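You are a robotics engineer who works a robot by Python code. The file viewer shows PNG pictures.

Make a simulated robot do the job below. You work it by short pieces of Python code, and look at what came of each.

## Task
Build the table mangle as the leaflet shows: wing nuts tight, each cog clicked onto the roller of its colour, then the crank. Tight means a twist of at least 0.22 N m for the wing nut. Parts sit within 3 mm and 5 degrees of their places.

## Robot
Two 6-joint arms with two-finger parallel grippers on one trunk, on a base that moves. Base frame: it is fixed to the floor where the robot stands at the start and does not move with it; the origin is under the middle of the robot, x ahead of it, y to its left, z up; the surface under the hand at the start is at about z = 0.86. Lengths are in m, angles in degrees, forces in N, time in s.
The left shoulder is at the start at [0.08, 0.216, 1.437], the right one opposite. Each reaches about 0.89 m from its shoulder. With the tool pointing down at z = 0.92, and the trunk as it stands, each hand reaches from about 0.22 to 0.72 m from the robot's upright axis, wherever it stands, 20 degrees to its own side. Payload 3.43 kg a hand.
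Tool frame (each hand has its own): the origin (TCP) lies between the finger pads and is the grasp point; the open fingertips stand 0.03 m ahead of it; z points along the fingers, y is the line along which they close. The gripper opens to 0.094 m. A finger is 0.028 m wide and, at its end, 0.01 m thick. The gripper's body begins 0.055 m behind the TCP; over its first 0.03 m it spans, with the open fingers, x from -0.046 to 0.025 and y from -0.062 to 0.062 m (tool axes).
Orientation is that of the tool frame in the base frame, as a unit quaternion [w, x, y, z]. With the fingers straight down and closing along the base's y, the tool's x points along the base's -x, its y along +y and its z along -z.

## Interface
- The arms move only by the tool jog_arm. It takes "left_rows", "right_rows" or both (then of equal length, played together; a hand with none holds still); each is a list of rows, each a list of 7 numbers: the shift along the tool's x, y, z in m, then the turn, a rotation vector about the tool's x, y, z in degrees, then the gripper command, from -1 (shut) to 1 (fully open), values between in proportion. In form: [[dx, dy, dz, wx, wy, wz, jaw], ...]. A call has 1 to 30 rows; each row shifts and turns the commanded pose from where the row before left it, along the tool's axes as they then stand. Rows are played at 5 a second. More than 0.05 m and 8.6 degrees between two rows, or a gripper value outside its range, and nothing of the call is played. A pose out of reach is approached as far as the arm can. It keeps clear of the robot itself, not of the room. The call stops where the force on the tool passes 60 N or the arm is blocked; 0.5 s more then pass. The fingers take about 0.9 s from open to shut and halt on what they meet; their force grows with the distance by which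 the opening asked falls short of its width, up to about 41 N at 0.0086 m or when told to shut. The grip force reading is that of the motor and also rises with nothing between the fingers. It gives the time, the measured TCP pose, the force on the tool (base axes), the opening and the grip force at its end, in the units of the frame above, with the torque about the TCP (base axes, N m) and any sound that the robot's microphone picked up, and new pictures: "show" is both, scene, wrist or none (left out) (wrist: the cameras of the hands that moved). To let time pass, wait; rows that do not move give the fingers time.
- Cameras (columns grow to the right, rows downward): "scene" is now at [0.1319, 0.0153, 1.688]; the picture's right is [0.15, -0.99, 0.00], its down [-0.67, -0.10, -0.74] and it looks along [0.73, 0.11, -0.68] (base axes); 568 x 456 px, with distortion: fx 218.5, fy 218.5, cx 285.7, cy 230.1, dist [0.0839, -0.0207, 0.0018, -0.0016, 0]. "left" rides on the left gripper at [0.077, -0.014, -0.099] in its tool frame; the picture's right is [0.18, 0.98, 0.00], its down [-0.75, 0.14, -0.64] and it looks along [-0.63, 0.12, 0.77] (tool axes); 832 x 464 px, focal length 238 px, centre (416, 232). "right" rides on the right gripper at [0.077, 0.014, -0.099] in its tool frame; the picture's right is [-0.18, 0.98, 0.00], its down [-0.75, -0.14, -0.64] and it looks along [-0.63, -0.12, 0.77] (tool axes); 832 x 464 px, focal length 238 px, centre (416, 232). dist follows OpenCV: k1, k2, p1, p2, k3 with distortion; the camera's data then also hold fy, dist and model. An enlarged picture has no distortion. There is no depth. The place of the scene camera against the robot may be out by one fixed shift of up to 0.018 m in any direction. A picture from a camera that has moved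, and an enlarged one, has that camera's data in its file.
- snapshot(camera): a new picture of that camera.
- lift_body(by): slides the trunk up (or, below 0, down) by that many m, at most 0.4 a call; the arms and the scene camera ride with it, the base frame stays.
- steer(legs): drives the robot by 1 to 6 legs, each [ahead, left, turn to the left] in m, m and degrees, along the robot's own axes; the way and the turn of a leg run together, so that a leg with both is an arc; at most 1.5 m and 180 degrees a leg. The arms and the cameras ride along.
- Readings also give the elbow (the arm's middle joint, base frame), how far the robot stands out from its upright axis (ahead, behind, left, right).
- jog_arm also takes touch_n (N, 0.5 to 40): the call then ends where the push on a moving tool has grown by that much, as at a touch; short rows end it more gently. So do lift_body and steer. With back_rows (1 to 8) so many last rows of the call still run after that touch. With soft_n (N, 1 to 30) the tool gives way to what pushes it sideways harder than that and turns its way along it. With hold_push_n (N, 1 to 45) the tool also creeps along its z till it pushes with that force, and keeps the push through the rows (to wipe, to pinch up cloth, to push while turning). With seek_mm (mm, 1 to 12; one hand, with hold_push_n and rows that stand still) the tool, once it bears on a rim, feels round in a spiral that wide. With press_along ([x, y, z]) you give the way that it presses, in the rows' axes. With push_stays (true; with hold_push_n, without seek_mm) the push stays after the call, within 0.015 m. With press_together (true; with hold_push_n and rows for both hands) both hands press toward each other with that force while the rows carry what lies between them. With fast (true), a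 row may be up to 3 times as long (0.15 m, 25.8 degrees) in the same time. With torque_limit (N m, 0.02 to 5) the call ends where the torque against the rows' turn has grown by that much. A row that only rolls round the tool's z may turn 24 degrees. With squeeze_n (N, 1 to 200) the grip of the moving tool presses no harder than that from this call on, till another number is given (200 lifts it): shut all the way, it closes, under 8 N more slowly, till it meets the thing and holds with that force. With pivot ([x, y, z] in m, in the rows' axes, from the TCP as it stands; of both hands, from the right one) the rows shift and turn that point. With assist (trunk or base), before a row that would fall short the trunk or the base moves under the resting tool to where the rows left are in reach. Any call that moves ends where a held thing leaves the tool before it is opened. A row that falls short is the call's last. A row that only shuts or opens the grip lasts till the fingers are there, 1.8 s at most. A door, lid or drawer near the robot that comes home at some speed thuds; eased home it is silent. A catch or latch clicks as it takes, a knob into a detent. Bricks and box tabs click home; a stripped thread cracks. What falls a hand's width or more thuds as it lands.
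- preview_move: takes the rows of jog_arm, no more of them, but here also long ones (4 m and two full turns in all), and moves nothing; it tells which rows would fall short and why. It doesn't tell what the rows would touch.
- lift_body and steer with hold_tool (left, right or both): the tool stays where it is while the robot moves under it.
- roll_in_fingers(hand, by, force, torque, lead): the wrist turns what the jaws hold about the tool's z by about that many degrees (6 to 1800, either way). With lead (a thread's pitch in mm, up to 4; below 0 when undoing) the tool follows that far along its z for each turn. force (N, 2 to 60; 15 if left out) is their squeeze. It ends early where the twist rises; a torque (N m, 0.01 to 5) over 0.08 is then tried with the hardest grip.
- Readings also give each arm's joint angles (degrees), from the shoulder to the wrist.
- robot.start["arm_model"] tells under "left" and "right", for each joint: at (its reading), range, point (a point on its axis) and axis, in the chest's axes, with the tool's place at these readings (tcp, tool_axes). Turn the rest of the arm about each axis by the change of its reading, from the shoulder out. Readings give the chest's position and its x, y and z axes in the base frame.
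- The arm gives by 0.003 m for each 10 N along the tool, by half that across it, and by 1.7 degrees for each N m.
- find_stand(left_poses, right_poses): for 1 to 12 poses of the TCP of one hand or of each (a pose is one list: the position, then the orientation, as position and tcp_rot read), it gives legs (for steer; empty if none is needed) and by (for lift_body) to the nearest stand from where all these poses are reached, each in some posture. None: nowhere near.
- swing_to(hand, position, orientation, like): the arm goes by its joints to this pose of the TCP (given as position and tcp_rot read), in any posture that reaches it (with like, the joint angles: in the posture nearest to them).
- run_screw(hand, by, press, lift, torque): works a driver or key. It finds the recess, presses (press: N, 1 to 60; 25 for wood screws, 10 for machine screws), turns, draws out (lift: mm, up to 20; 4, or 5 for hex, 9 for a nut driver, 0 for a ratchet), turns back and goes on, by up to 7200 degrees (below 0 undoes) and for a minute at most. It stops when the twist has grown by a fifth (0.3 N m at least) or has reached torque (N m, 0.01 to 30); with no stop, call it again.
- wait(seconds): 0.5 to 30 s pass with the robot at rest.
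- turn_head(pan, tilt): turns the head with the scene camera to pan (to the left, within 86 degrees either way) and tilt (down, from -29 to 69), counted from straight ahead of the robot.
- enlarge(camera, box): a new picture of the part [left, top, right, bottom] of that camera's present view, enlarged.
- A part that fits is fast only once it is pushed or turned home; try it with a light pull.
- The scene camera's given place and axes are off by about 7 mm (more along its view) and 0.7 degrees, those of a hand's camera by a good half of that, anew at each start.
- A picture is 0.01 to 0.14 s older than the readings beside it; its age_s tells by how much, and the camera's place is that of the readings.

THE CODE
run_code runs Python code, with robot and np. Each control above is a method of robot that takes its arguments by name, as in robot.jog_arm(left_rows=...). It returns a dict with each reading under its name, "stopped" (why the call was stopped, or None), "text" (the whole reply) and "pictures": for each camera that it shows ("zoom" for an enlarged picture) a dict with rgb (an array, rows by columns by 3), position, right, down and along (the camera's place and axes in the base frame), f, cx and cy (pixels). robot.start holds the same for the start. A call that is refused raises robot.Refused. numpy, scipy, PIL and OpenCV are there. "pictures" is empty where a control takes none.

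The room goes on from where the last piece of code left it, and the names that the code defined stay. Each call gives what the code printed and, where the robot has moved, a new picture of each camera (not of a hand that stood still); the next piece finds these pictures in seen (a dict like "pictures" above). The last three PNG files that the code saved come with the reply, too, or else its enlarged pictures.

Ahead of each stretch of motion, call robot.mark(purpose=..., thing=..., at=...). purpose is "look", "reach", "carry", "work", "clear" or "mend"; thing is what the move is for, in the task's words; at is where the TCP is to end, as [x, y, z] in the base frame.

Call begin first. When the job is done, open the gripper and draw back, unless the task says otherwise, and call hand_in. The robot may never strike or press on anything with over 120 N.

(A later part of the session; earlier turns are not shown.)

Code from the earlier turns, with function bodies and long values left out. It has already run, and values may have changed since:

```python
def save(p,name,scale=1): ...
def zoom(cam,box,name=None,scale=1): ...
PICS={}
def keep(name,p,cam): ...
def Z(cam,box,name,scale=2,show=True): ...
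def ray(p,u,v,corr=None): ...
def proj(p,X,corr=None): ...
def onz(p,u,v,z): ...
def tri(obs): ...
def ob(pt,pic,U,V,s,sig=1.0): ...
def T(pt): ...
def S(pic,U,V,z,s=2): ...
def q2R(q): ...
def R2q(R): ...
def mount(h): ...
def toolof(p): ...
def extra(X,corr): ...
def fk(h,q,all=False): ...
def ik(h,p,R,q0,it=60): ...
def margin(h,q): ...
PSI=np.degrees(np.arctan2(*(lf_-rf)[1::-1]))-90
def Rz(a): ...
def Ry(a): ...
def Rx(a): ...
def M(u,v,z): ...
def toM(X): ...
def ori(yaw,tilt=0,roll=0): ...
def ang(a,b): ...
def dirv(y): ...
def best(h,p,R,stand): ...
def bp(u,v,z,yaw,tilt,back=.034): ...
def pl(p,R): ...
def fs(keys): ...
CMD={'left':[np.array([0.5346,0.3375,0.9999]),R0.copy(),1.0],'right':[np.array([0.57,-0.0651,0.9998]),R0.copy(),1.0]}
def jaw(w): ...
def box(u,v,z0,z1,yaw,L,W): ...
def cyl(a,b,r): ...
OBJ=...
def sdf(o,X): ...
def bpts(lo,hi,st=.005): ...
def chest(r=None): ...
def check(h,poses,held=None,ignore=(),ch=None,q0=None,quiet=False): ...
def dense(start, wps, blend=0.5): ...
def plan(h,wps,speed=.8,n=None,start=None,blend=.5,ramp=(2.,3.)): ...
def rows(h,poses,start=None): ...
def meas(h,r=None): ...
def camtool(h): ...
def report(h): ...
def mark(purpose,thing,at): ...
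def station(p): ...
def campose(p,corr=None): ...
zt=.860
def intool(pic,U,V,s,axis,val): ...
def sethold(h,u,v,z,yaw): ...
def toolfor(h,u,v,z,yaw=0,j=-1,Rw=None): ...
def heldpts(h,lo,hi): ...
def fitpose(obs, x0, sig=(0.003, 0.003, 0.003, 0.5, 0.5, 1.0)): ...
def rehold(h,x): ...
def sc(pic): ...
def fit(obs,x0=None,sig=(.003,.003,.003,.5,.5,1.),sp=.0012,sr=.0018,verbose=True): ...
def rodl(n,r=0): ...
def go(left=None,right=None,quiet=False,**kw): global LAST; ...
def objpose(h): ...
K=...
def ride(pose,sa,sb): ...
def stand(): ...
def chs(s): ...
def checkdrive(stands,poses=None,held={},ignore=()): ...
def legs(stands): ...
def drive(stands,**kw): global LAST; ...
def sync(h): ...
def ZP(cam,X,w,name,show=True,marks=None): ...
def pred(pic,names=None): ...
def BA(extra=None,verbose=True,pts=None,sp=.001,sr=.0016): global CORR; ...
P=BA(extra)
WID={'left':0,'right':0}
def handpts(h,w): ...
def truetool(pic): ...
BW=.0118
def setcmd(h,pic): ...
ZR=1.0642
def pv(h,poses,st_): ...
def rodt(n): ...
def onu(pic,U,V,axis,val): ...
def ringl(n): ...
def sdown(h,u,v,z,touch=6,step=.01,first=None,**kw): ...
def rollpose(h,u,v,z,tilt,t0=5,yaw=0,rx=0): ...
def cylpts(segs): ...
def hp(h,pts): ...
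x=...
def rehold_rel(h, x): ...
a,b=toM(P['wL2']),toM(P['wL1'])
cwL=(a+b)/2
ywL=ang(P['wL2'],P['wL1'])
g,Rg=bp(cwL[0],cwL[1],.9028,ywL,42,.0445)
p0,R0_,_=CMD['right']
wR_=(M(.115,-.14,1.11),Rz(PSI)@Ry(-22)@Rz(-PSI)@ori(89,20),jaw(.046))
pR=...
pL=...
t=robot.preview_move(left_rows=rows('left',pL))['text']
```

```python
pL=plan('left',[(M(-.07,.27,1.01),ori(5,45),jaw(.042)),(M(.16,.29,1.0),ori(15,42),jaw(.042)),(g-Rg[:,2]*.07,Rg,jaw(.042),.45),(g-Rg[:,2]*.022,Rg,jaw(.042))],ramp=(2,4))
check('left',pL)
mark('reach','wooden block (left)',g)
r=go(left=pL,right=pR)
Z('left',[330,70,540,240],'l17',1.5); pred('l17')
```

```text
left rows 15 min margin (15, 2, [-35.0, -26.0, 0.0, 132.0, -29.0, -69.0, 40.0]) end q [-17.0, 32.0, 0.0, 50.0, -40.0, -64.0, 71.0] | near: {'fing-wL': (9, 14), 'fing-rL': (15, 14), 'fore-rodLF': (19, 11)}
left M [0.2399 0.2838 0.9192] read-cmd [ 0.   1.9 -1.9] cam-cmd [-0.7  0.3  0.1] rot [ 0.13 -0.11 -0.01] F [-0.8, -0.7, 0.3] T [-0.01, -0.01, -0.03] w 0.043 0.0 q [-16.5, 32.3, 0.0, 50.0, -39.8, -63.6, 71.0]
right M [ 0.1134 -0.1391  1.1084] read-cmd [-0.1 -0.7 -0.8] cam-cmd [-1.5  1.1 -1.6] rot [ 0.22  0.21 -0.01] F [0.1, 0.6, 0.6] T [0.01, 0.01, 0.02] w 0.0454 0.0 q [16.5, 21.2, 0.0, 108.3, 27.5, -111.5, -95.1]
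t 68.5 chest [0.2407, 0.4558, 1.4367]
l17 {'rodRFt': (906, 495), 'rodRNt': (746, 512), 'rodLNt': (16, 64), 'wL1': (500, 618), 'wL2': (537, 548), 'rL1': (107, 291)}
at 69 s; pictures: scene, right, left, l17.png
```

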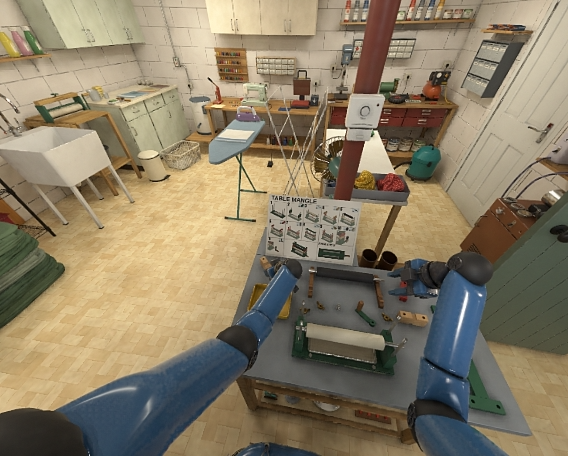

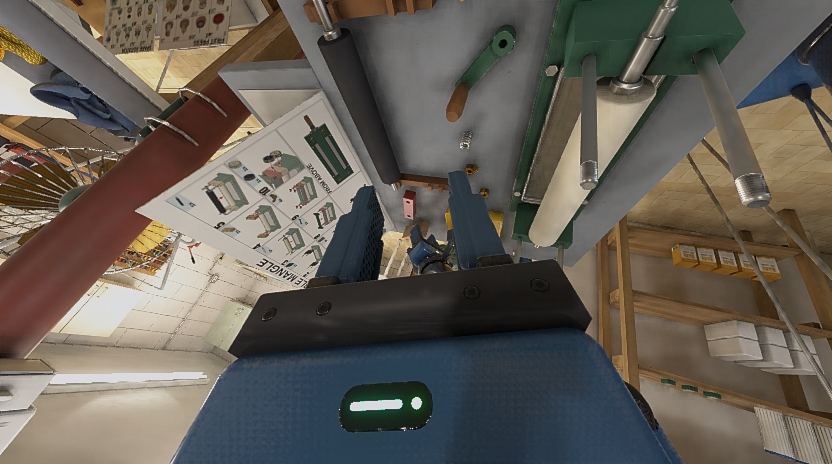

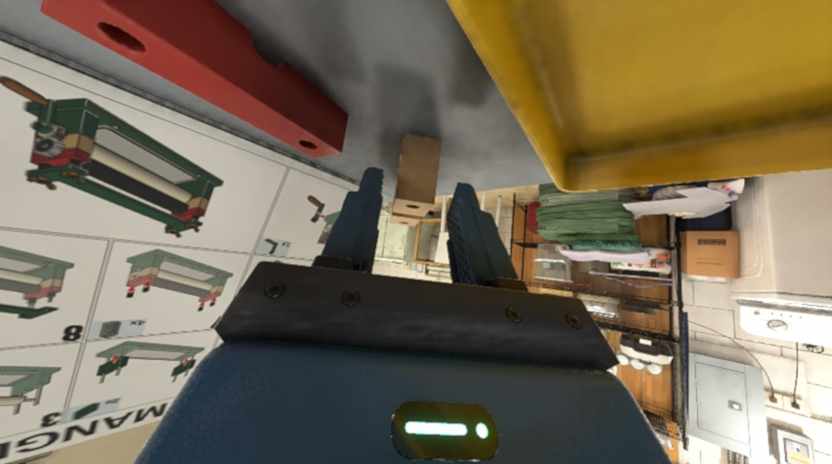

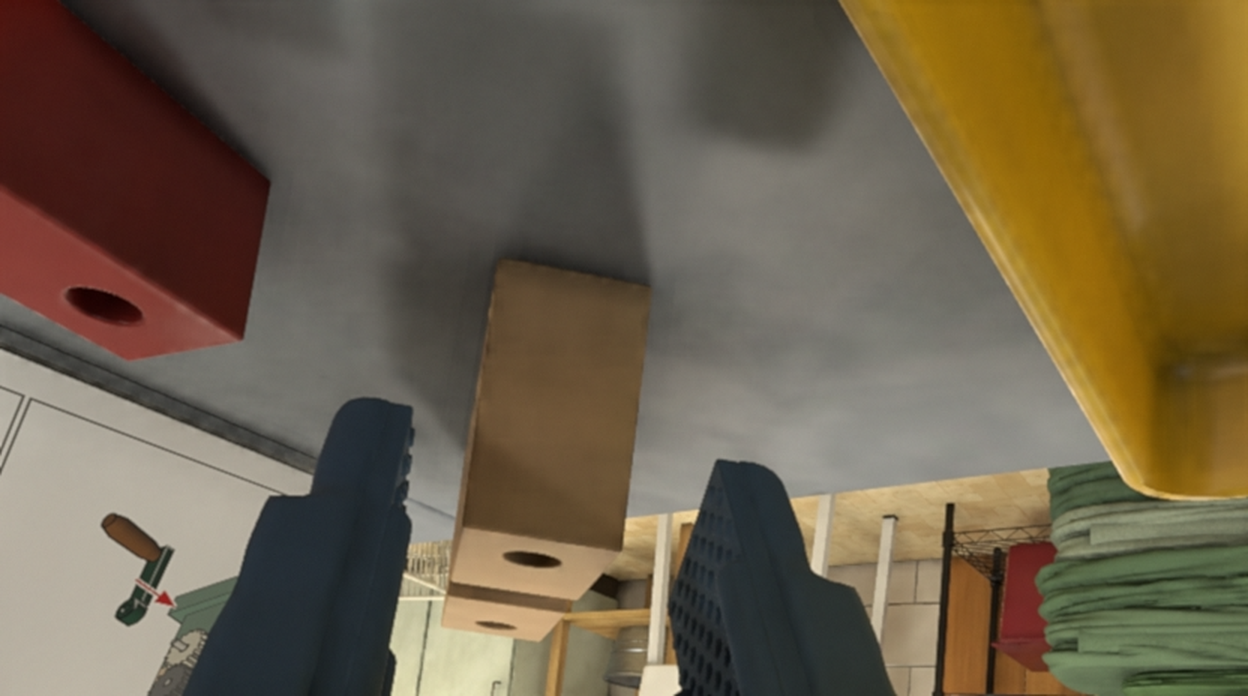

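```python
HW=.042
x=fit([('p',[-.045,-BW,0],'l17',498,259),('p',[-.045,BW,0],'l17',651,286),('p',[-.045,-BW,HW],'l17',464,526),('p',[-.045,BW,HW],'l17',622,551),('p',[-.032,0,HW],'l17',532,559),('p',[.032,0,HW],'l17',496,625)],[cwL[0],cwL[1],.860,0,0,ywL],sig=(.0003,.0003,.0003,.05,.05,.3),sp=.002)
t,R=truetool('l17'); print('true-cmd',(t-CMD['left'][0])*1e3)
CMD['left'][0]=t
g,Rg=bp(x[0],x[1],.9028,x[5],42,.0445)
r=go(left=plan('left',[(g,Rg,jaw(.036))],n=4,ramp=(1,2))+[(g,Rg,-1)])
Z('left',[330,90,540,260],'l18',1.5)
```

```text
pose [ 0.2845  0.3234  0.86   -0.0167 -0.006  42.0576] sd [0.3 0.3 0.3] [0.05 0.05 0.17]
 res [-1.   1.  -0.4 -0.6  1.1 -0.3  0.5 -0.1  0.2 -0.2 -0.3  0.3]
  left [-1.7 -0.8 -0.4] [0.04 0.07 0.02]
true-cmd [-2.4724 -0.4362 -0.4144]
left M [0.2532 0.295  0.9036] read-cmd [1.3 3.3 0.7] cam-cmd [1.9 1.2 0.8] rot [0.19 0.   0.16] F [-0.1, 0.4, 0.5] T [-0.03, 0.04, -0.01] w 0.0237 41.6 q [-15.0, 36.3, 0.0, 39.9, -41.6, -58.1, 74.1]
t 70.3 chest [0.2408, 0.456, 1.4367]
at 70 s; pictures: scene, left, l18.png
```

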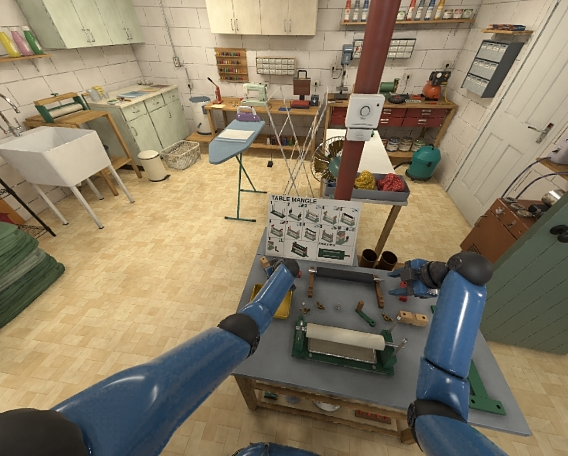

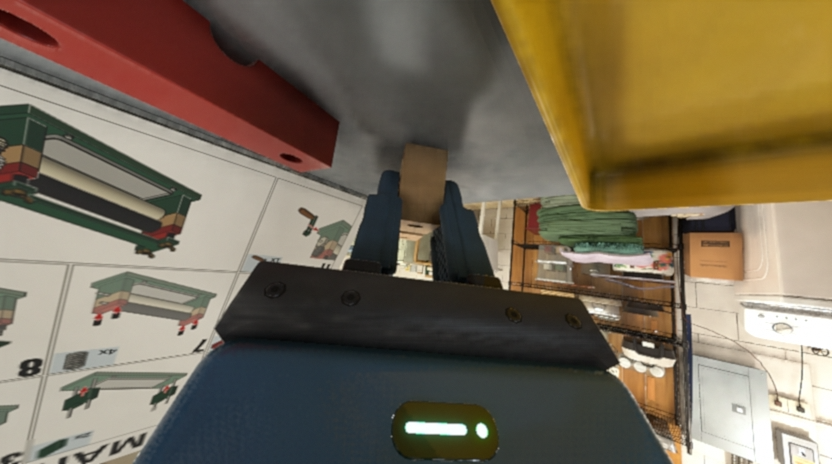

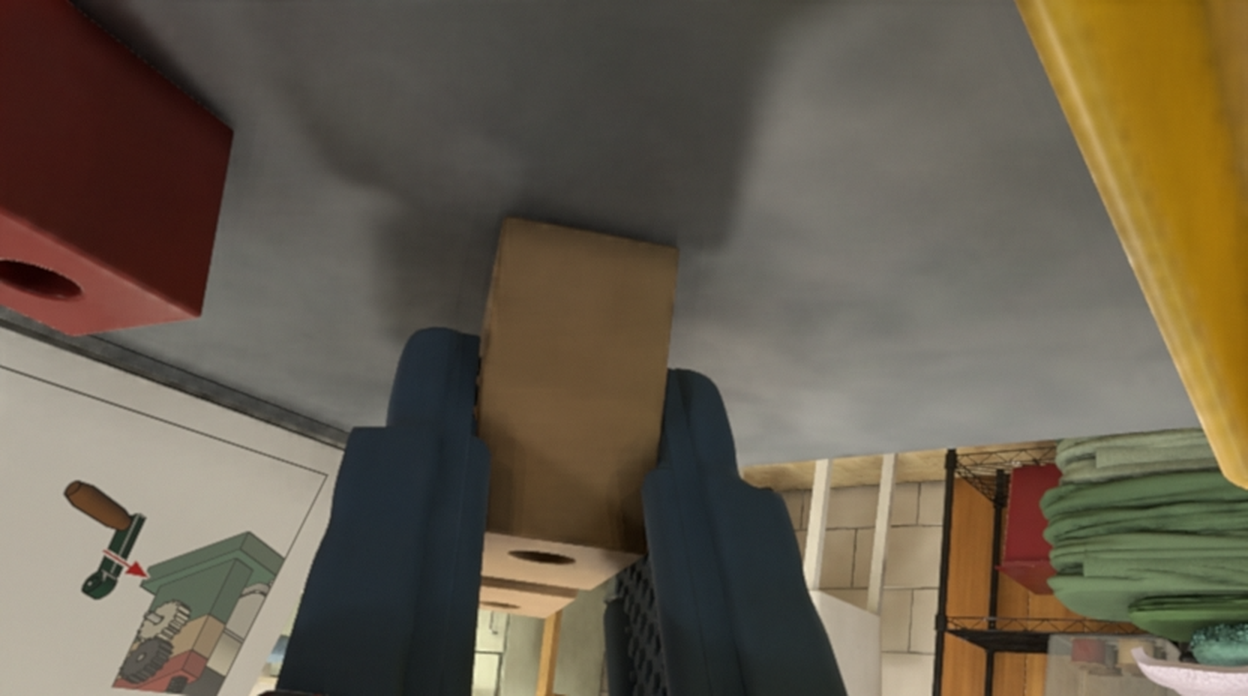

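```python
WID['left']=.024
sethold('left',x[0],x[1],zt,x[5])
HP=heldpts('left',[-.045,-.012,0],[.045,.012,HW])
tg=toolfor('left',-.0005,.1402,ZR+.007)
pL=plan('left',[toolfor('left',.275,.325,zt+.06,40),toolfor('left',.14,.27,1.09,12),toolfor('left',.01,.15,ZR+.03,0),tg],ramp=(2,4))
check('left',pL,held=HP,ignore=['wL']); t=robot.preview_move(left_rows=rows('left',pL))['text']; print(t)
```

```text
left rows 15 min margin (10, 12, [-44.0, -0.0, 0.0, 137.0, -29.0, -103.0, 29.0]) end q [-47.0, -2.0, 0.0, 136.0, -30.0, -100.0, 32.0] | near: {'held-rodLN': (7, 14), 'held-rodLF': (7, 14), 'held-table': (10, 0), 'cam-ytray': (19, 0), 'fing-rodLN': (20, 14)}
every row is in reach
at 70 s; pictures: scene
```

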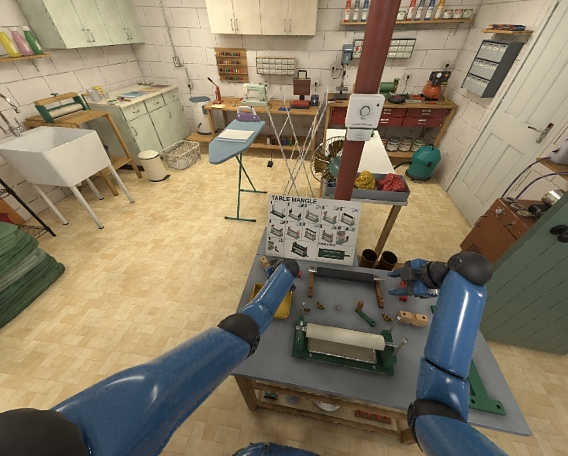

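```python
mark('carry','wooden block (left)',toolfor('left',0,.14,.9445)[0])
r=go(left=pL)
def pred(pic,names=None):
    p=PICS[pic]; H,W=p['rgb'].shape[:2]; o={}; R,t=campose(p)
    for n in names or [k for k in P if k not in GONE]:
        u,v=proj(p,P[n])
        if 0<u<W and 0<v<H and (P[n]-t)@R[:,2]>0: o[n]=(round(u*sc(pic)),round(v*sc(pic)))
    print(pic,o)
GONE={'gRn','gRf','gRc1','gRc2','gRc3','gRc4','gL1','creamL','creamR','wL1','wL2'}
Z('left',[340,30,540,180],'l19',1.5); pred('l19')
ZP('scene',M(.02,.12,1.07),70,'s19'); pred('s19')
```

```text
left M [-0.0439  0.1416  1.1151] read-cmd [3.6 1.2 1.5] cam-cmd [1.3 1.3 1.1] rot [ 0.29 -0.11 -0.03] F [-0.3, -0.4, -0.1] T [0.02, 0.03, 0.0] w 0.0237 40.6 q [-46.4, -1.8, 0.0, 135.5, -29.6, -100.4, 31.8]
t 73.7 chest [0.2408, 0.4561, 1.4367]
l19 {'wn1': (511, 119), 'spM': (50, 157), 'rodLFt': (489, 692), 'rodLNt': (541, 521), 'rL1': (694, 538), 'rL2': (560, 499), 'wn2': (298, 152), 'blackL': (450, 506)}
s19 {'wn1': (487, 554), 'spM': (1036, 481), 'boltFL': (607, 777), 'rodLFt': (466, 413), 'rodLNt': (436, 735), 'wn2': (740, 487)}
at 74 s; pictures: scene, left, l19.png, s19.png
```

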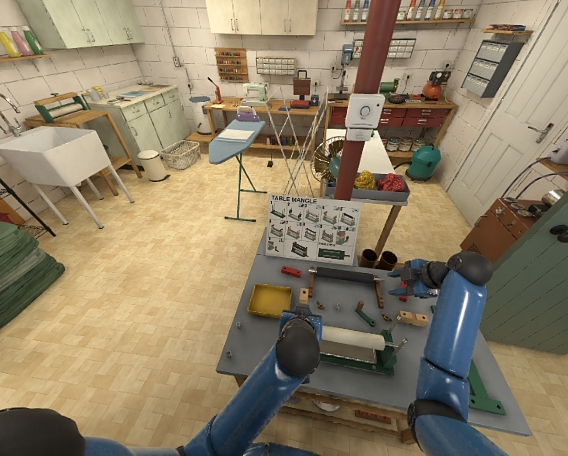

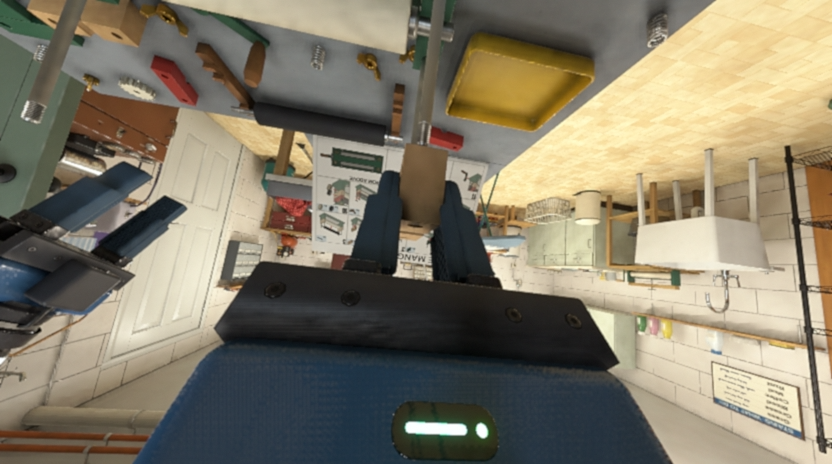

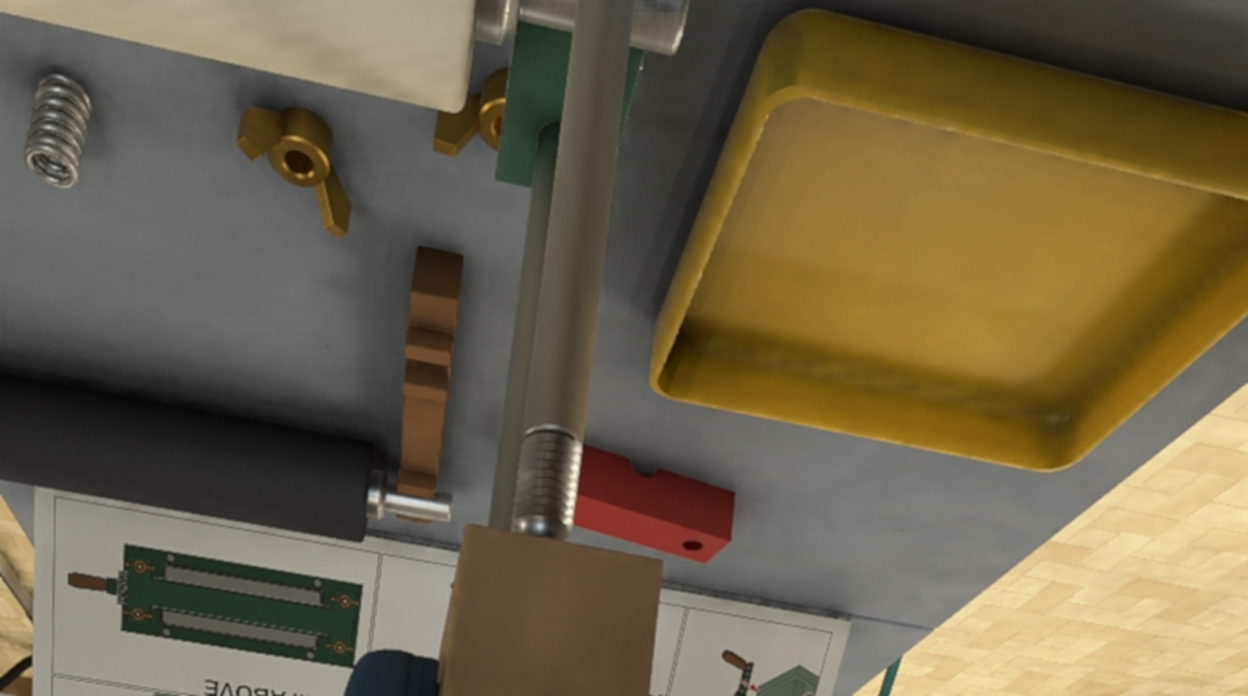

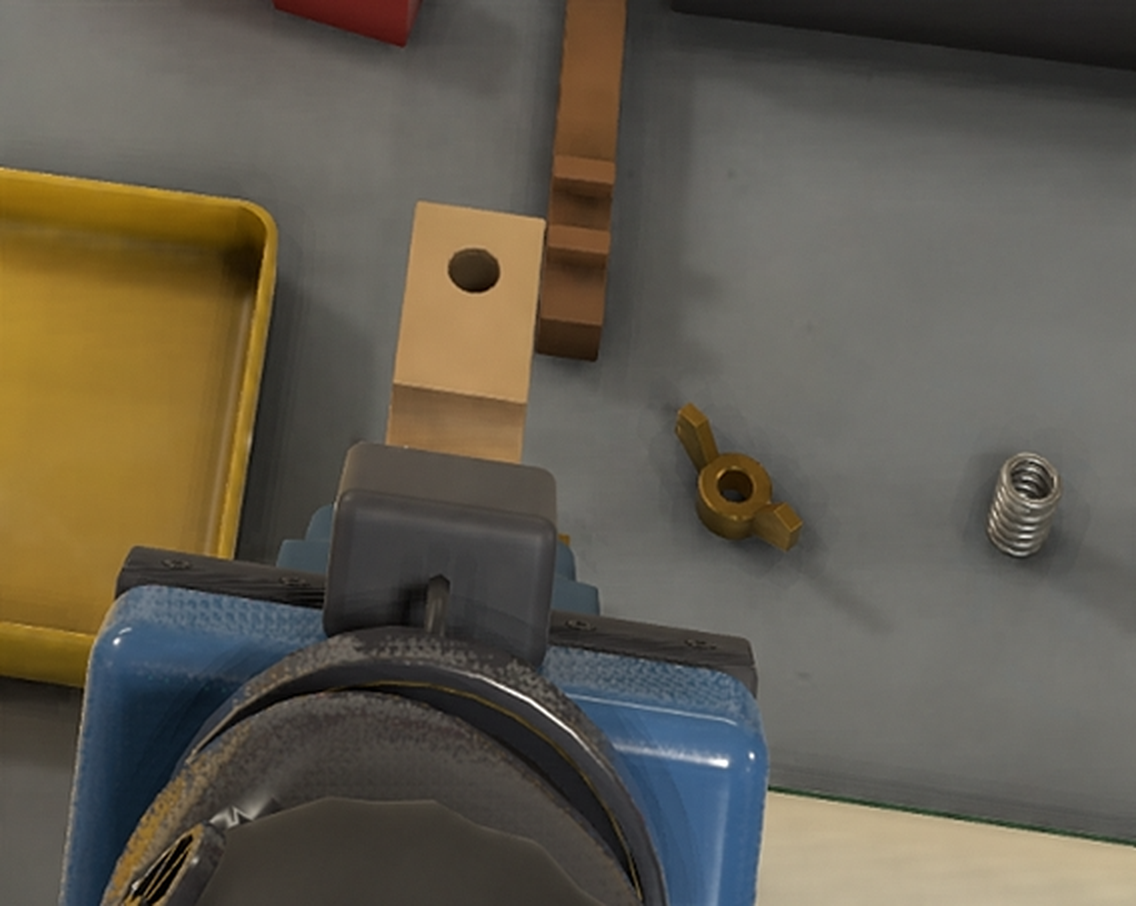

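```python
def alias(old,ref):
    p={k:v for k,v in PICS[old].items() if not k.startswith('_')}
    for k in('position','right','down','along'): p[k]=PICS[ref][k]
    PICS[old+'@']=p; return old+'@'
A=alias('l18','l19'); ZRING=1.0503
x=fit([('p',[-.045,-BW,0],'l19',466,524),('p',[-.045,BW,0],'l19',663,560),('p',[-.032,0,HW],A,542,557),('p',[-.045,BW,HW],A,646,555,.3),('p',[.045,BW,HW],A,550,616,.4),
 ('p',[.032,0,HW],'s19',474,270),('p',[.045,BW,HW],'s19',417,202),('p',[.045,-BW,HW],'s19',546,219),('l',([0,BW,HW],[.045,BW,HW]),'s19',393,382),('l',([0,-BW,HW],[.045,-BW,HW]),'s19',527,402),
 ('L',ringl('LN'),'l19',553,425),('L',rodl('LN'),'l19',552,437),('L',rodl('LN'),'l19',606,2),('L',rodl('LF',.004),'l19',490,520),('L',rodl('LF',.004),'l19',538,135),
 ('P','rL1','l19',692,545,.5),('P','wn2','l19',298,161,.5),('P','spM','l19',50,166,.5),('P','wn2','s19',735,485,.3),('P','spM','s19',1031,479,.3)],objpose('left'),sig=(.003,.003,.003,.25,.25,.3))
```

```text
pose [-0.0013  0.1415  1.0707 -0.0026  0.191  -0.1875] sd [0.5  0.19 0.44] [0.19 0.19 0.16]
 res [ 0.3  0.4 -0.   0.4 -0.1 -0.3 -0.2  0.   1.2 -0.6 -0.   0.8 -0.  -1.  -1.4 -0.  -0.9  0.1 -0.4  0.5 -0.1 -0.8  1.  -0.1  1.2  0.  -0.4 -0.3 -0.1  0.5 -0.1
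  0.4  0.4]
  left [-1.4 -0.1 -0.8] [0.06 0.11 0.  ]
  scene [0.1 0.2 0.3] [-0.06  0.03 -0.04]
at 74 s; pictures: none, as the robot has not moved
```

```python
rehold('left',x*[1,1,1,1,.5,1])
r=sdown('left',-.0005,.14025,.939,touch=8,step=.008,first=ZR+.003)
```

```text
["stopped in row 5 (left hand): the force on the tool changed by as much as was asked; the commanded pose now lies on the row's line, as far along as the tool got"]
left M [-0.0439  0.1399  1.095 ] read-cmd [ 1.1  1.  -0.2] cam-cmd [0.5 1.  0. ] rot [ 0.3  -0.18 -0.32] F [-0.5, 0.1, 0.7] T [-0.03, 0.0, -0.01] w 0.0237 40.9 q [-46.6, -3.7, 0.0, 133.2, -29.5, -96.7, 34.0]
t 75.5 chest [0.2412, 0.457, 1.4366]
obj [-0.0005  0.1402  1.0517 -0.      0.      0.    ]
at 76 s; pictures: scene, left
```

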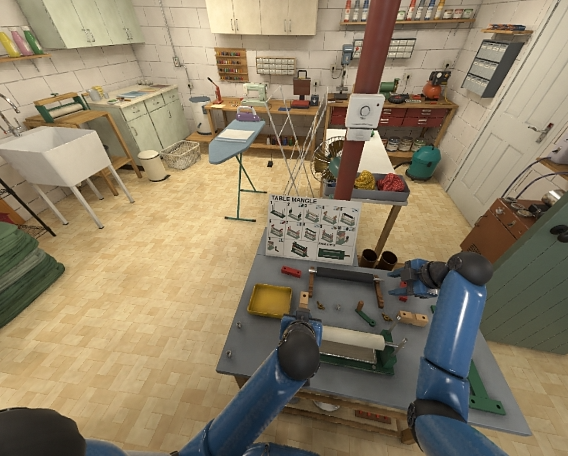

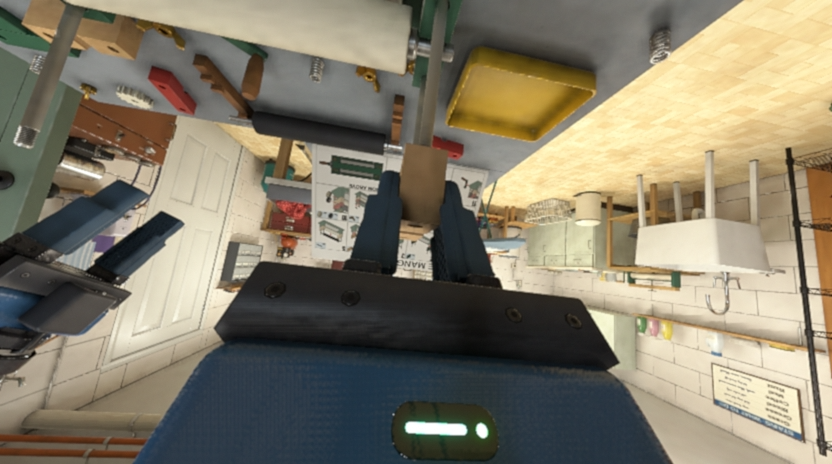

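```python
r=sdown('left',-.0005,.14025,.939,touch=8,step=.008)
```

```text
["stopped in row 2 (left hand): the force on the tool changed by as much as was asked; the commanded pose now lies on the row's line, as far along as the tool got"]
left M [-0.0442  0.138   1.0941] read-cmd [ 0.9  1.2 -0.4] cam-cmd [ 0.  -0.8  0.3] rot [ 0.07 -0.05 -0.17] F [-1.8, 1.2, -0.9] T [0.03, 0.11, -0.01] w 0.0237 41.1 q [-46.4, -3.9, 0.0, 133.2, -29.2, -96.5, 34.3]
t 76.6 chest [0.241, 0.457, 1.4366]
obj [-0.0005  0.1402  1.0506 -0.      0.      0.    ]
at 77 s; pictures: scene
```

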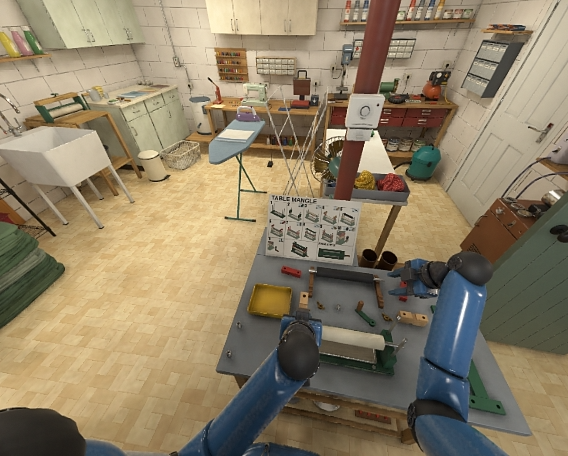

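```python
Z('left',[340,30,540,180],'l20',1.5); pred('l20')
ZP('scene',M(.02,.12,1.07),70,'s20'); pred('s20')
```

```text
l20 {'wn1': (517, 189), 'spM': (52, 222), 'boltFL': (403, 6), 'rodLNt': (551, 682), 'rL1': (698, 584), 'rL2': (564, 546), 'wn2': (303, 217), 'blackL': (453, 552)}
s20 {'wn1': (486, 553), 'spM': (1035, 480), 'boltFL': (607, 775), 'rodLFt': (465, 411), 'rodLNt': (435, 733), 'wn2': (739, 485)}
at 77 s; pictures: l20.png, s20.png
```

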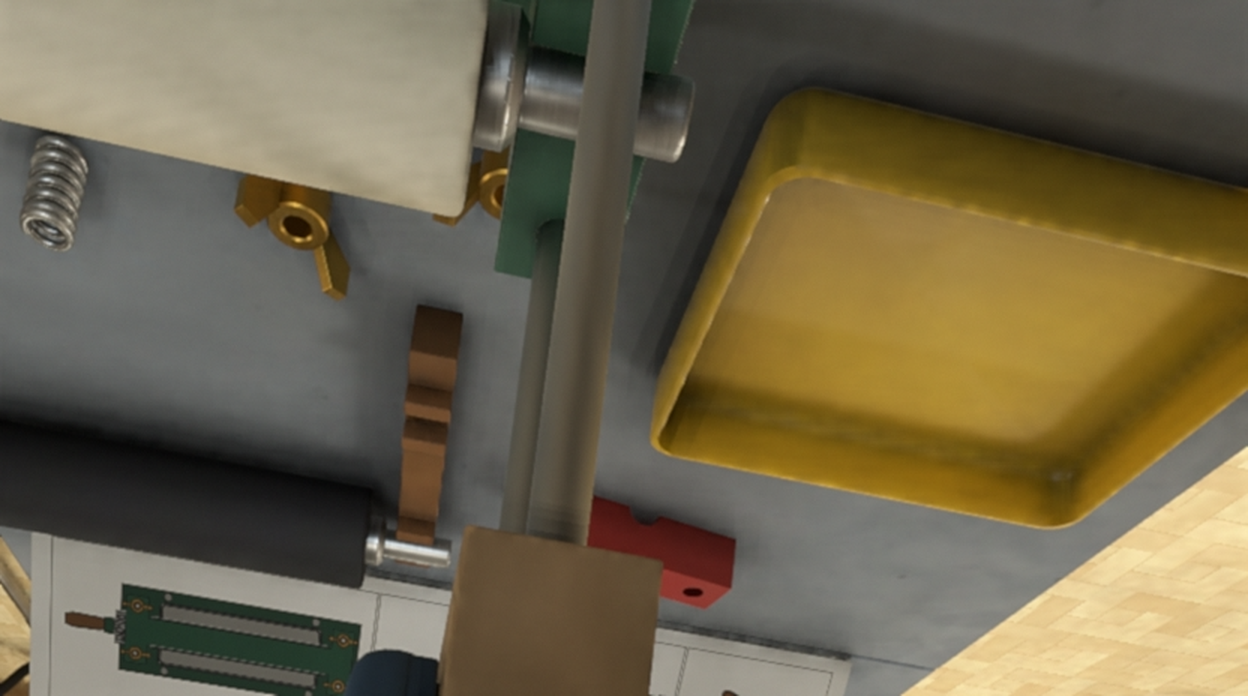

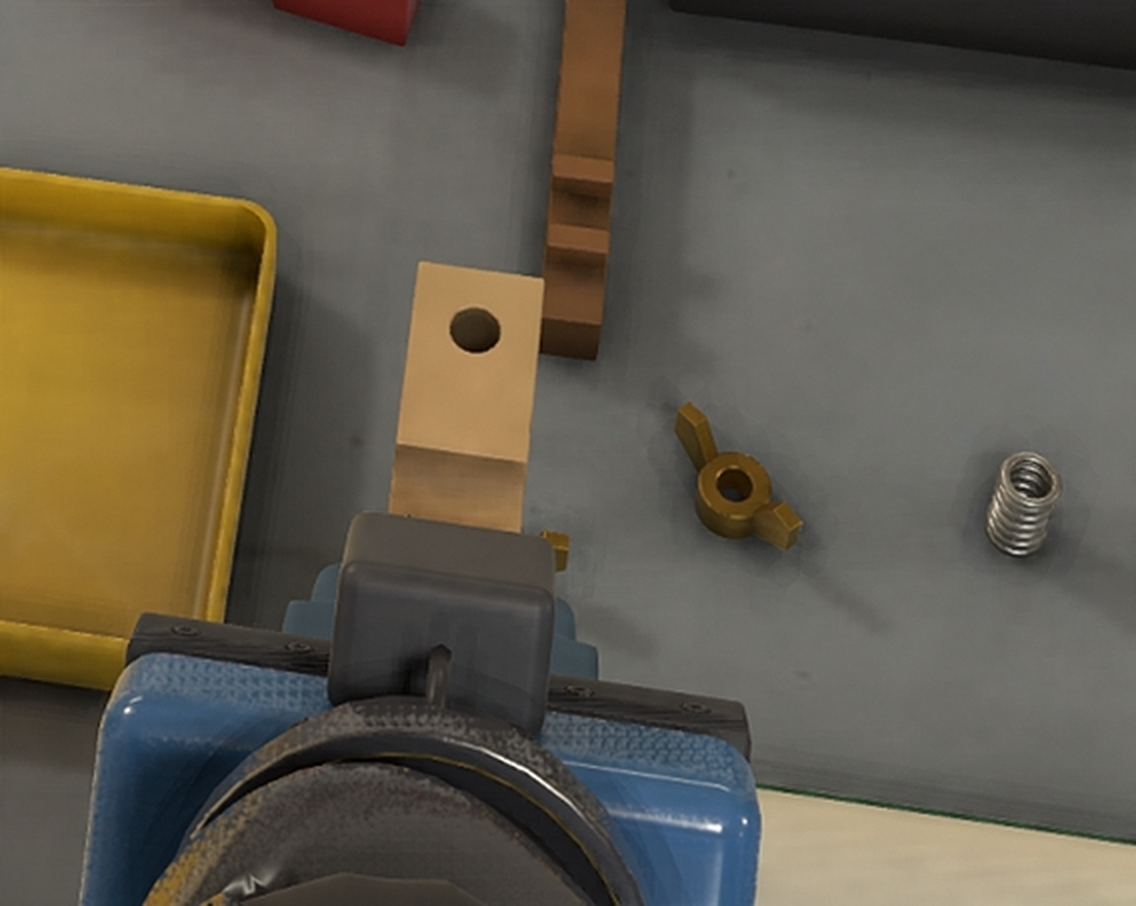

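```python
r=sdown('left',-.0012,.1405,.939,touch=10,step=.008,first=1.0500)
```

```text
["stopped in row 15 (left hand): the force on the tool changed by as much as was asked; the commanded pose now lies on the row's line, as far along as the tool got"]
left M [-0.0449  0.139   0.9907] read-cmd [ 0.7  1.2 -0.4] cam-cmd [ 0.1 -0.1  0.4] rot [-0.33 -0.57  0.34] F [-1.0, 0.6, 0.0] T [0.01, 0.05, 0.05] w 0.0237 41.2 q [-46.8, -10.8, 0.0, 119.5, -30.5, -78.4, 45.4]
t 82.0 chest [0.2397, 0.4577, 1.4362]
obj [-0.0012  0.1405  0.9471 -0.      0.      0.    ]
at 82 s; pictures: scene, left
```

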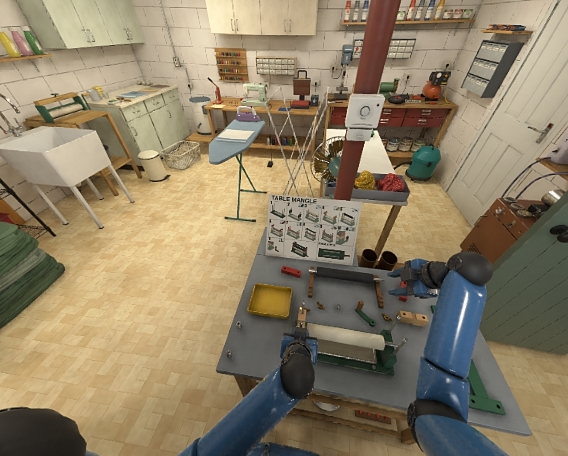

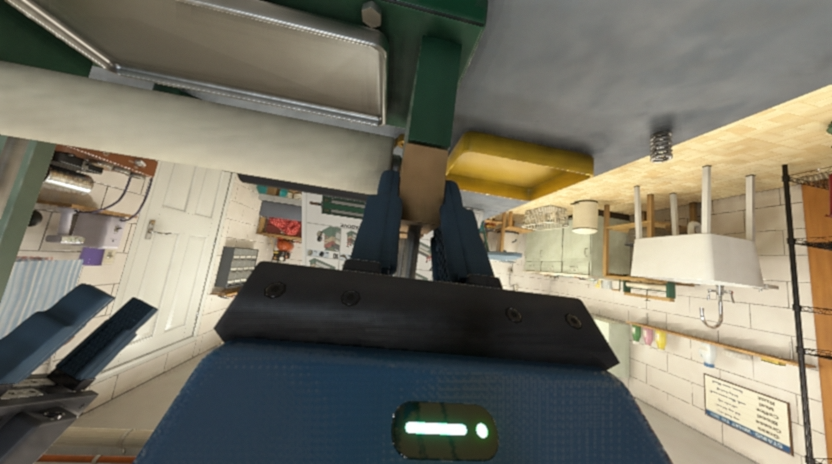

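```python
Z('left',[360,100,500,200],'l21',1.5)
ZP('scene',M(.0,.13,.97),45,'s21')
```

```text
at 82 s; pictures: l21.png, s21.png
```

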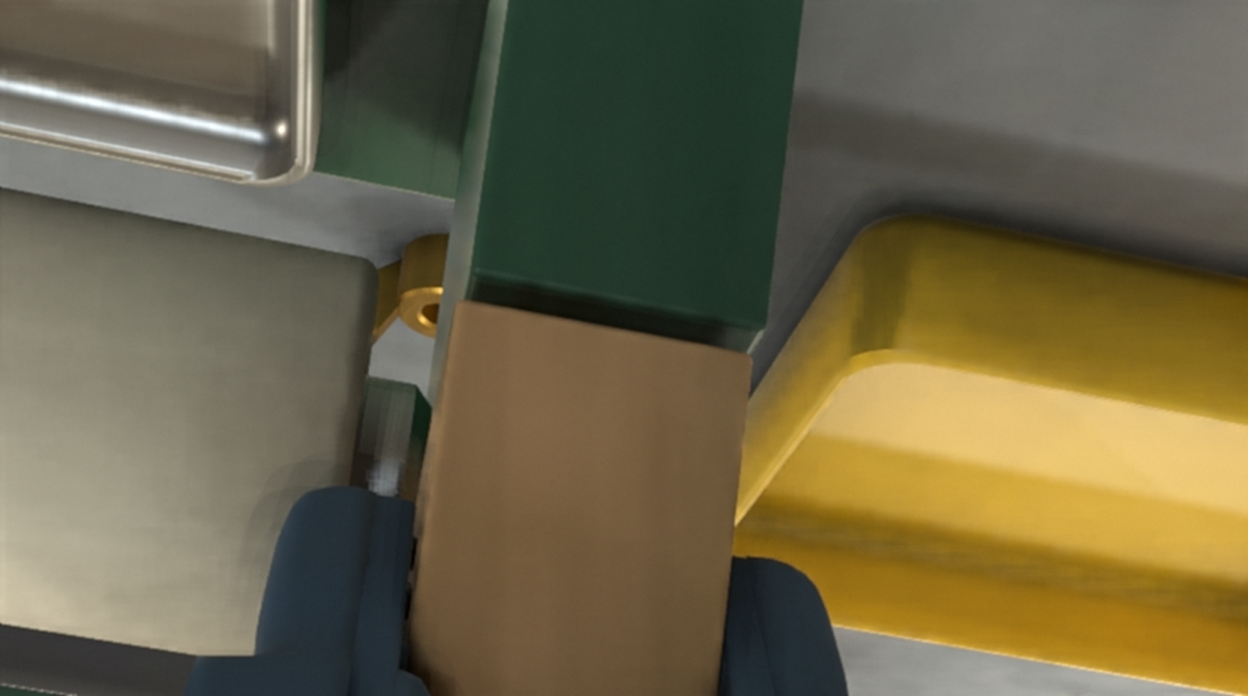

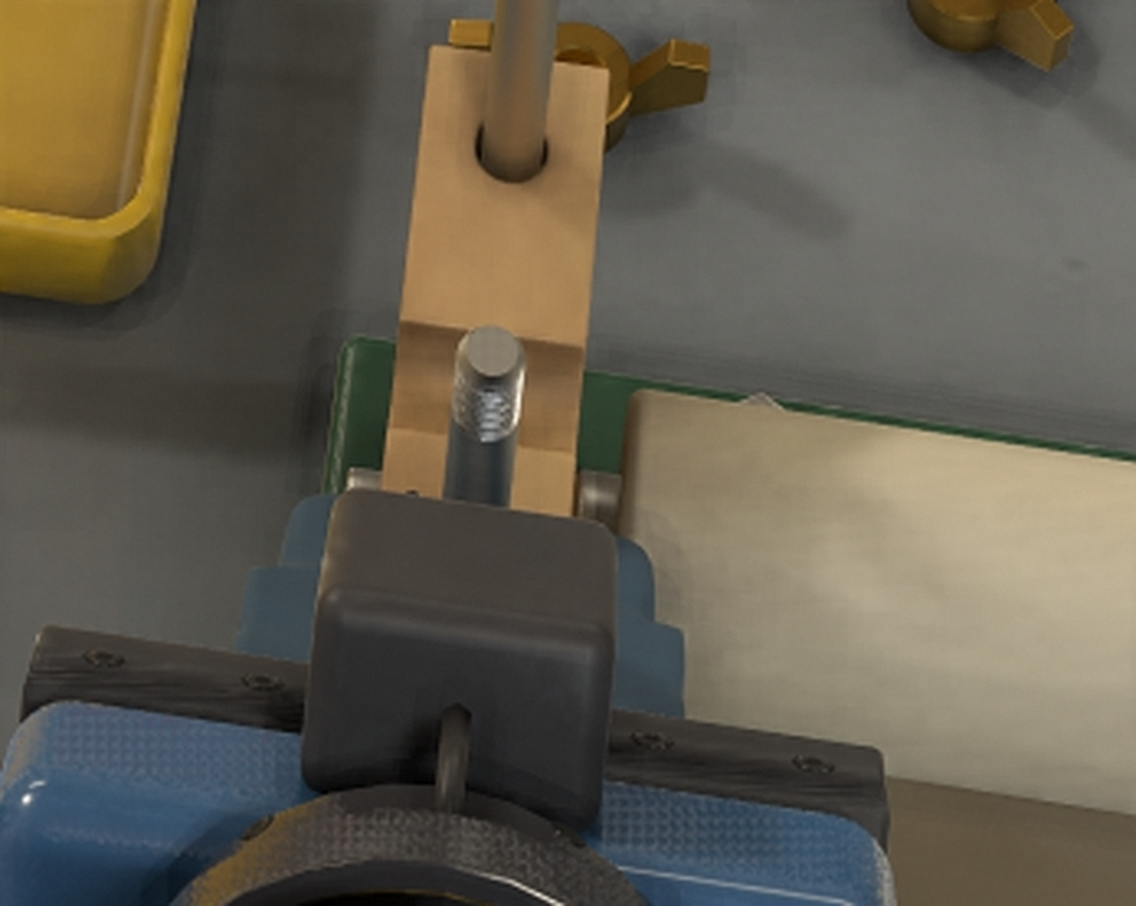

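```python
r=sdown('left',-.0007,.1413,.940,touch=10,step=.002,first=.9471)
Z('left',[360,100,500,200],'l22',1.5)
```

```text
["stopped in row 5 (left hand): the force on the tool changed by as much as was asked; the commanded pose now lies on the row's line, as far along as the tool got"]
left M [-0.0439  0.1394  0.9897] read-cmd [ 1.1 -0.2 -0.7] cam-cmd [ 0.5 -0.5  0.7] rot [ 0.01 -0.08  0.04] F [-1.1, 0.1, -1.9] T [0.0, 0.11, 0.05] w 0.0237 40.9 q [-46.5, -10.8, 0.0, 119.4, -30.0, -78.5, 44.8]
t 83.6 chest [0.2401, 0.4576, 1.4361]
obj [-0.0007  0.1413  0.9458 -0.      0.      0.    ]
at 84 s; pictures: scene, l22.png
```

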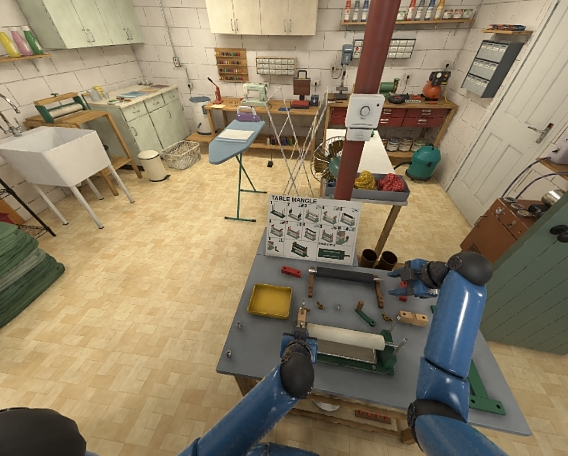

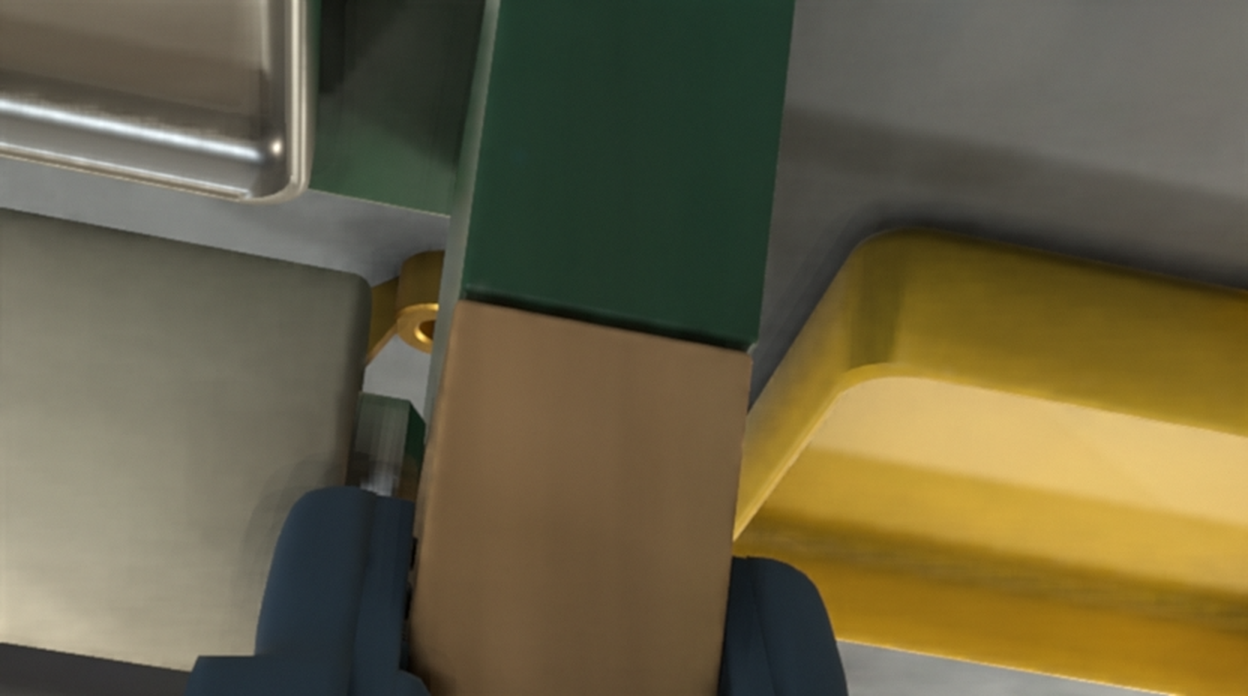

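```python
OBJ['wL']=box(0,.14,.9445,.9865,0,.09,.024); WID['left']=0; sync('left'); sync('right')
Cst=(-.452,-.105,0,0); F=(-.39,0,0,0)
a,b=toM(P['wR2']),toM(P['wR1']); cwR=(a+b)/2; ywR=ang(P['wR2'],P['wR1']); print(cwR,ywR)
K['wR']=('right',*bp(cwR[0],cwR[1],.9028,ywR,42,.0445)); K['Rhi']=('right',*bp(0,-.14,1.125,0,42,.0445))
K['rL']=('left',*bp(.278,.209,.896,78.5,35,.045)); K['rR']=('right',*bp(.26,-.266,.896,-16,35,.045)); K['black']=('right',M(.2886,-.027,.886)-ori(0,10,-90)[:,2]*.018,ori(0,10,-90))
K['rLhi']=('left',*bp(0,.14,1.115,0,35,.045)); K['rRhi']=('right',*bp(0,-.14,1.115,0,35,.045)); K['rollhi']=('right',M(-.01,0,1.125),ori(0,32,-90))
for st_ in [Cst,F,(-.39,0,0,-.03),(-.39,0.03,0,-.03),(-.52,0,0,0),(-.55,0,0,-.03),(-.52,.05,0,0)]: print(st_,{k:round(best(*K[k],st_)[0]) for k in ['wR','Rhi','rL','rR','black','rLhi','rRhi','rollhi']})
p0,R0_,_=CMD['left']
wL_=(M(.11,.36,1.11),Rz(PSI)@Ry(-24)@Rz(-PSI)@ori(60,22),jaw(.042))
pL=[(p0,R0_,jaw(.036))]+plan('left',[(p0-R0_[:,2]*.055,R0_,jaw(.042)),(M(-.07,.24,1.07),ori(10,42),jaw(.042)),wL_],start=(p0,R0_,jaw(.036)))
check('left',pL); print(robot.preview_move(left_rows=rows('left',pL))['text'])
checkdrive([Cst],{'left':wL_})
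```

```text
[ 0.1362 -0.261   0.9024] 88.40278079050759
(-0.452, -0.105, 0, 0) {'wR': 23, 'Rhi': 7, 'rL': -99, 'rR': 58, 'black': -99, 'rLhi': -1, 'rRhi': 7, 'rollhi': 5}
(-0.39, 0, 0, 0) {'wR': 12, 'Rhi': -9, 'rL': -99, 'rR': 56, 'black': 26, 'rLhi': -8, 'rRhi': -8, 'rollhi': -1}
(-0.39, 0, 0, -0.03) {'wR': 8, 'Rhi': -13, 'rL': 30, 'rR': 50, 'black': 39, 'rLhi': -11, 'rRhi': -11, 'rollhi': -6}
(-0.39, 0.03, 0, -0.03) {'wR': 7, 'Rhi': -14, 'rL': 19, 'rR': 51, 'black': 38, 'rLhi': -9, 'rRhi': -13, 'rollhi': -6}
(-0.52, 0, 0, 0) {'wR': -99, 'Rhi': 9, 'rL': -99, 'rR': 41, 'black': -99, 'rLhi': 11, 'rRhi': 11, 'rollhi': 8}
(-0.55, 0, 0, -0.03) {'wR': -99, 'Rhi': 11, 'rL': -99, 'rR': 35, 'black': -99, 'rLhi': 7, 'rRhi': 7, 'rollhi': 6}
(-0.52, 0.05, 0, 0) {'wR': -99, 'Rhi': 7, 'rL': -99, 'rR': 40, 'black': -99, 'rLhi': 11, 'rRhi': 10, 'rollhi': 8}
left rows 15 min margin (9, 5, [-37.0, -15.0, 0.0, 138.0, -29.0, -91.0, 41.0]) end q [-8.0, 12.0, 0.0, 119.0, -24.0, -97.0, 62.0] | near: {'fing-wL': (6, 0), 'fing-rodLN': (8, 3), 'body-rodLN': (11, 0), 'fing-cream': (11, 0), 'fing-gL': (14, 0)}
every row is in reach
drive left {}
drive right {}
at 84 s; pictures: scene
```

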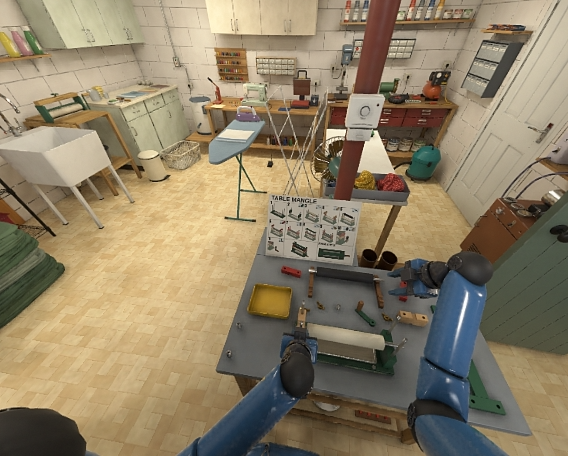

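```python
Cst=(-.46,-.115,0,0)
pL=[(p0,R0_,jaw(.036))]+plan('left',[(p0-R0_[:,2]*.065,R0_,jaw(.042),.3),(M(-.07,.24,1.07),ori(10,42),jaw(.042)),wL_],start=(p0,R0_,jaw(.036)))
check('left',pL); t=robot.preview_move(left_rows=rows('left',pL))['text']; print(t)
if 'every' in t:
    mark('clear','wooden block (left)',wL_[0])
    r=go(left=pL)
    mark('reach','wooden block (right)',ride(tuple(CMD['right']),stand(),Cst)[0])
    r=drive([Cst])
```

```text
left rows 15 min margin (9, 6, [-32.0, -13.0, 0.0, 138.0, -28.0, -92.0, 41.0]) end q [-8.0, 12.0, 0.0, 119.0, -24.0, -97.0, 62.0] | near: {'fing-wL': (6, 0), 'body-rodLN': (11, 0), 'fing-cream': (11, 0), 'fing-rodLN': (14, 0), 'fing-gL': (14, 0)}
every row is in reach
left M [0.111  0.3623 1.1098] read-cmd [2.4 1.4 0.2] cam-cmd [ 1.2  2.2 -0.2] rot [ 0.18 -0.    0.01] F [-0.8, 0.3, -0.1] T [0.02, 0.0, 0.03] w 0.0415 0.1 q [-7.5, 11.9, 0.0, 118.5, -23.5, -96.6, 61.8]
t 87.5 chest [0.2404, 0.4562, 1.4357]
stopped None stand [-0.4613 -0.1142 -0.145   0.    ] [0.2089, 0.2145, -6.0] t 90.1
left M [0.1062 0.1174 1.1103] read-cmd [ 2.8  0.1 -1.7] cam-cmd [ 2.9  0.9 -0.7] rot [ 0.21 -0.15  0.03] F [0.0, -0.4, 0.6] T [0.03, -0.02, 0.01] w 0.0415 0.1 q [-7.6, 11.8, 0.0, 118.6, -23.5, -96.5, 61.9]
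right M [ 0.1069 -0.3837  1.1066] read-cmd [ 2.5 -1.8 -0.8] cam-cmd [ 0.6  0.2 -2.3] rot [0.1  0.18 0.09] F [0.5, 1.1, 0.0] T [0.01, 0.0, 0.01] w 0.0454 0.2 q [16.5, 21.2, 0.0, 108.3, 27.5, -111.5, -95.1]
at 90 s; pictures: scene, right, left
```

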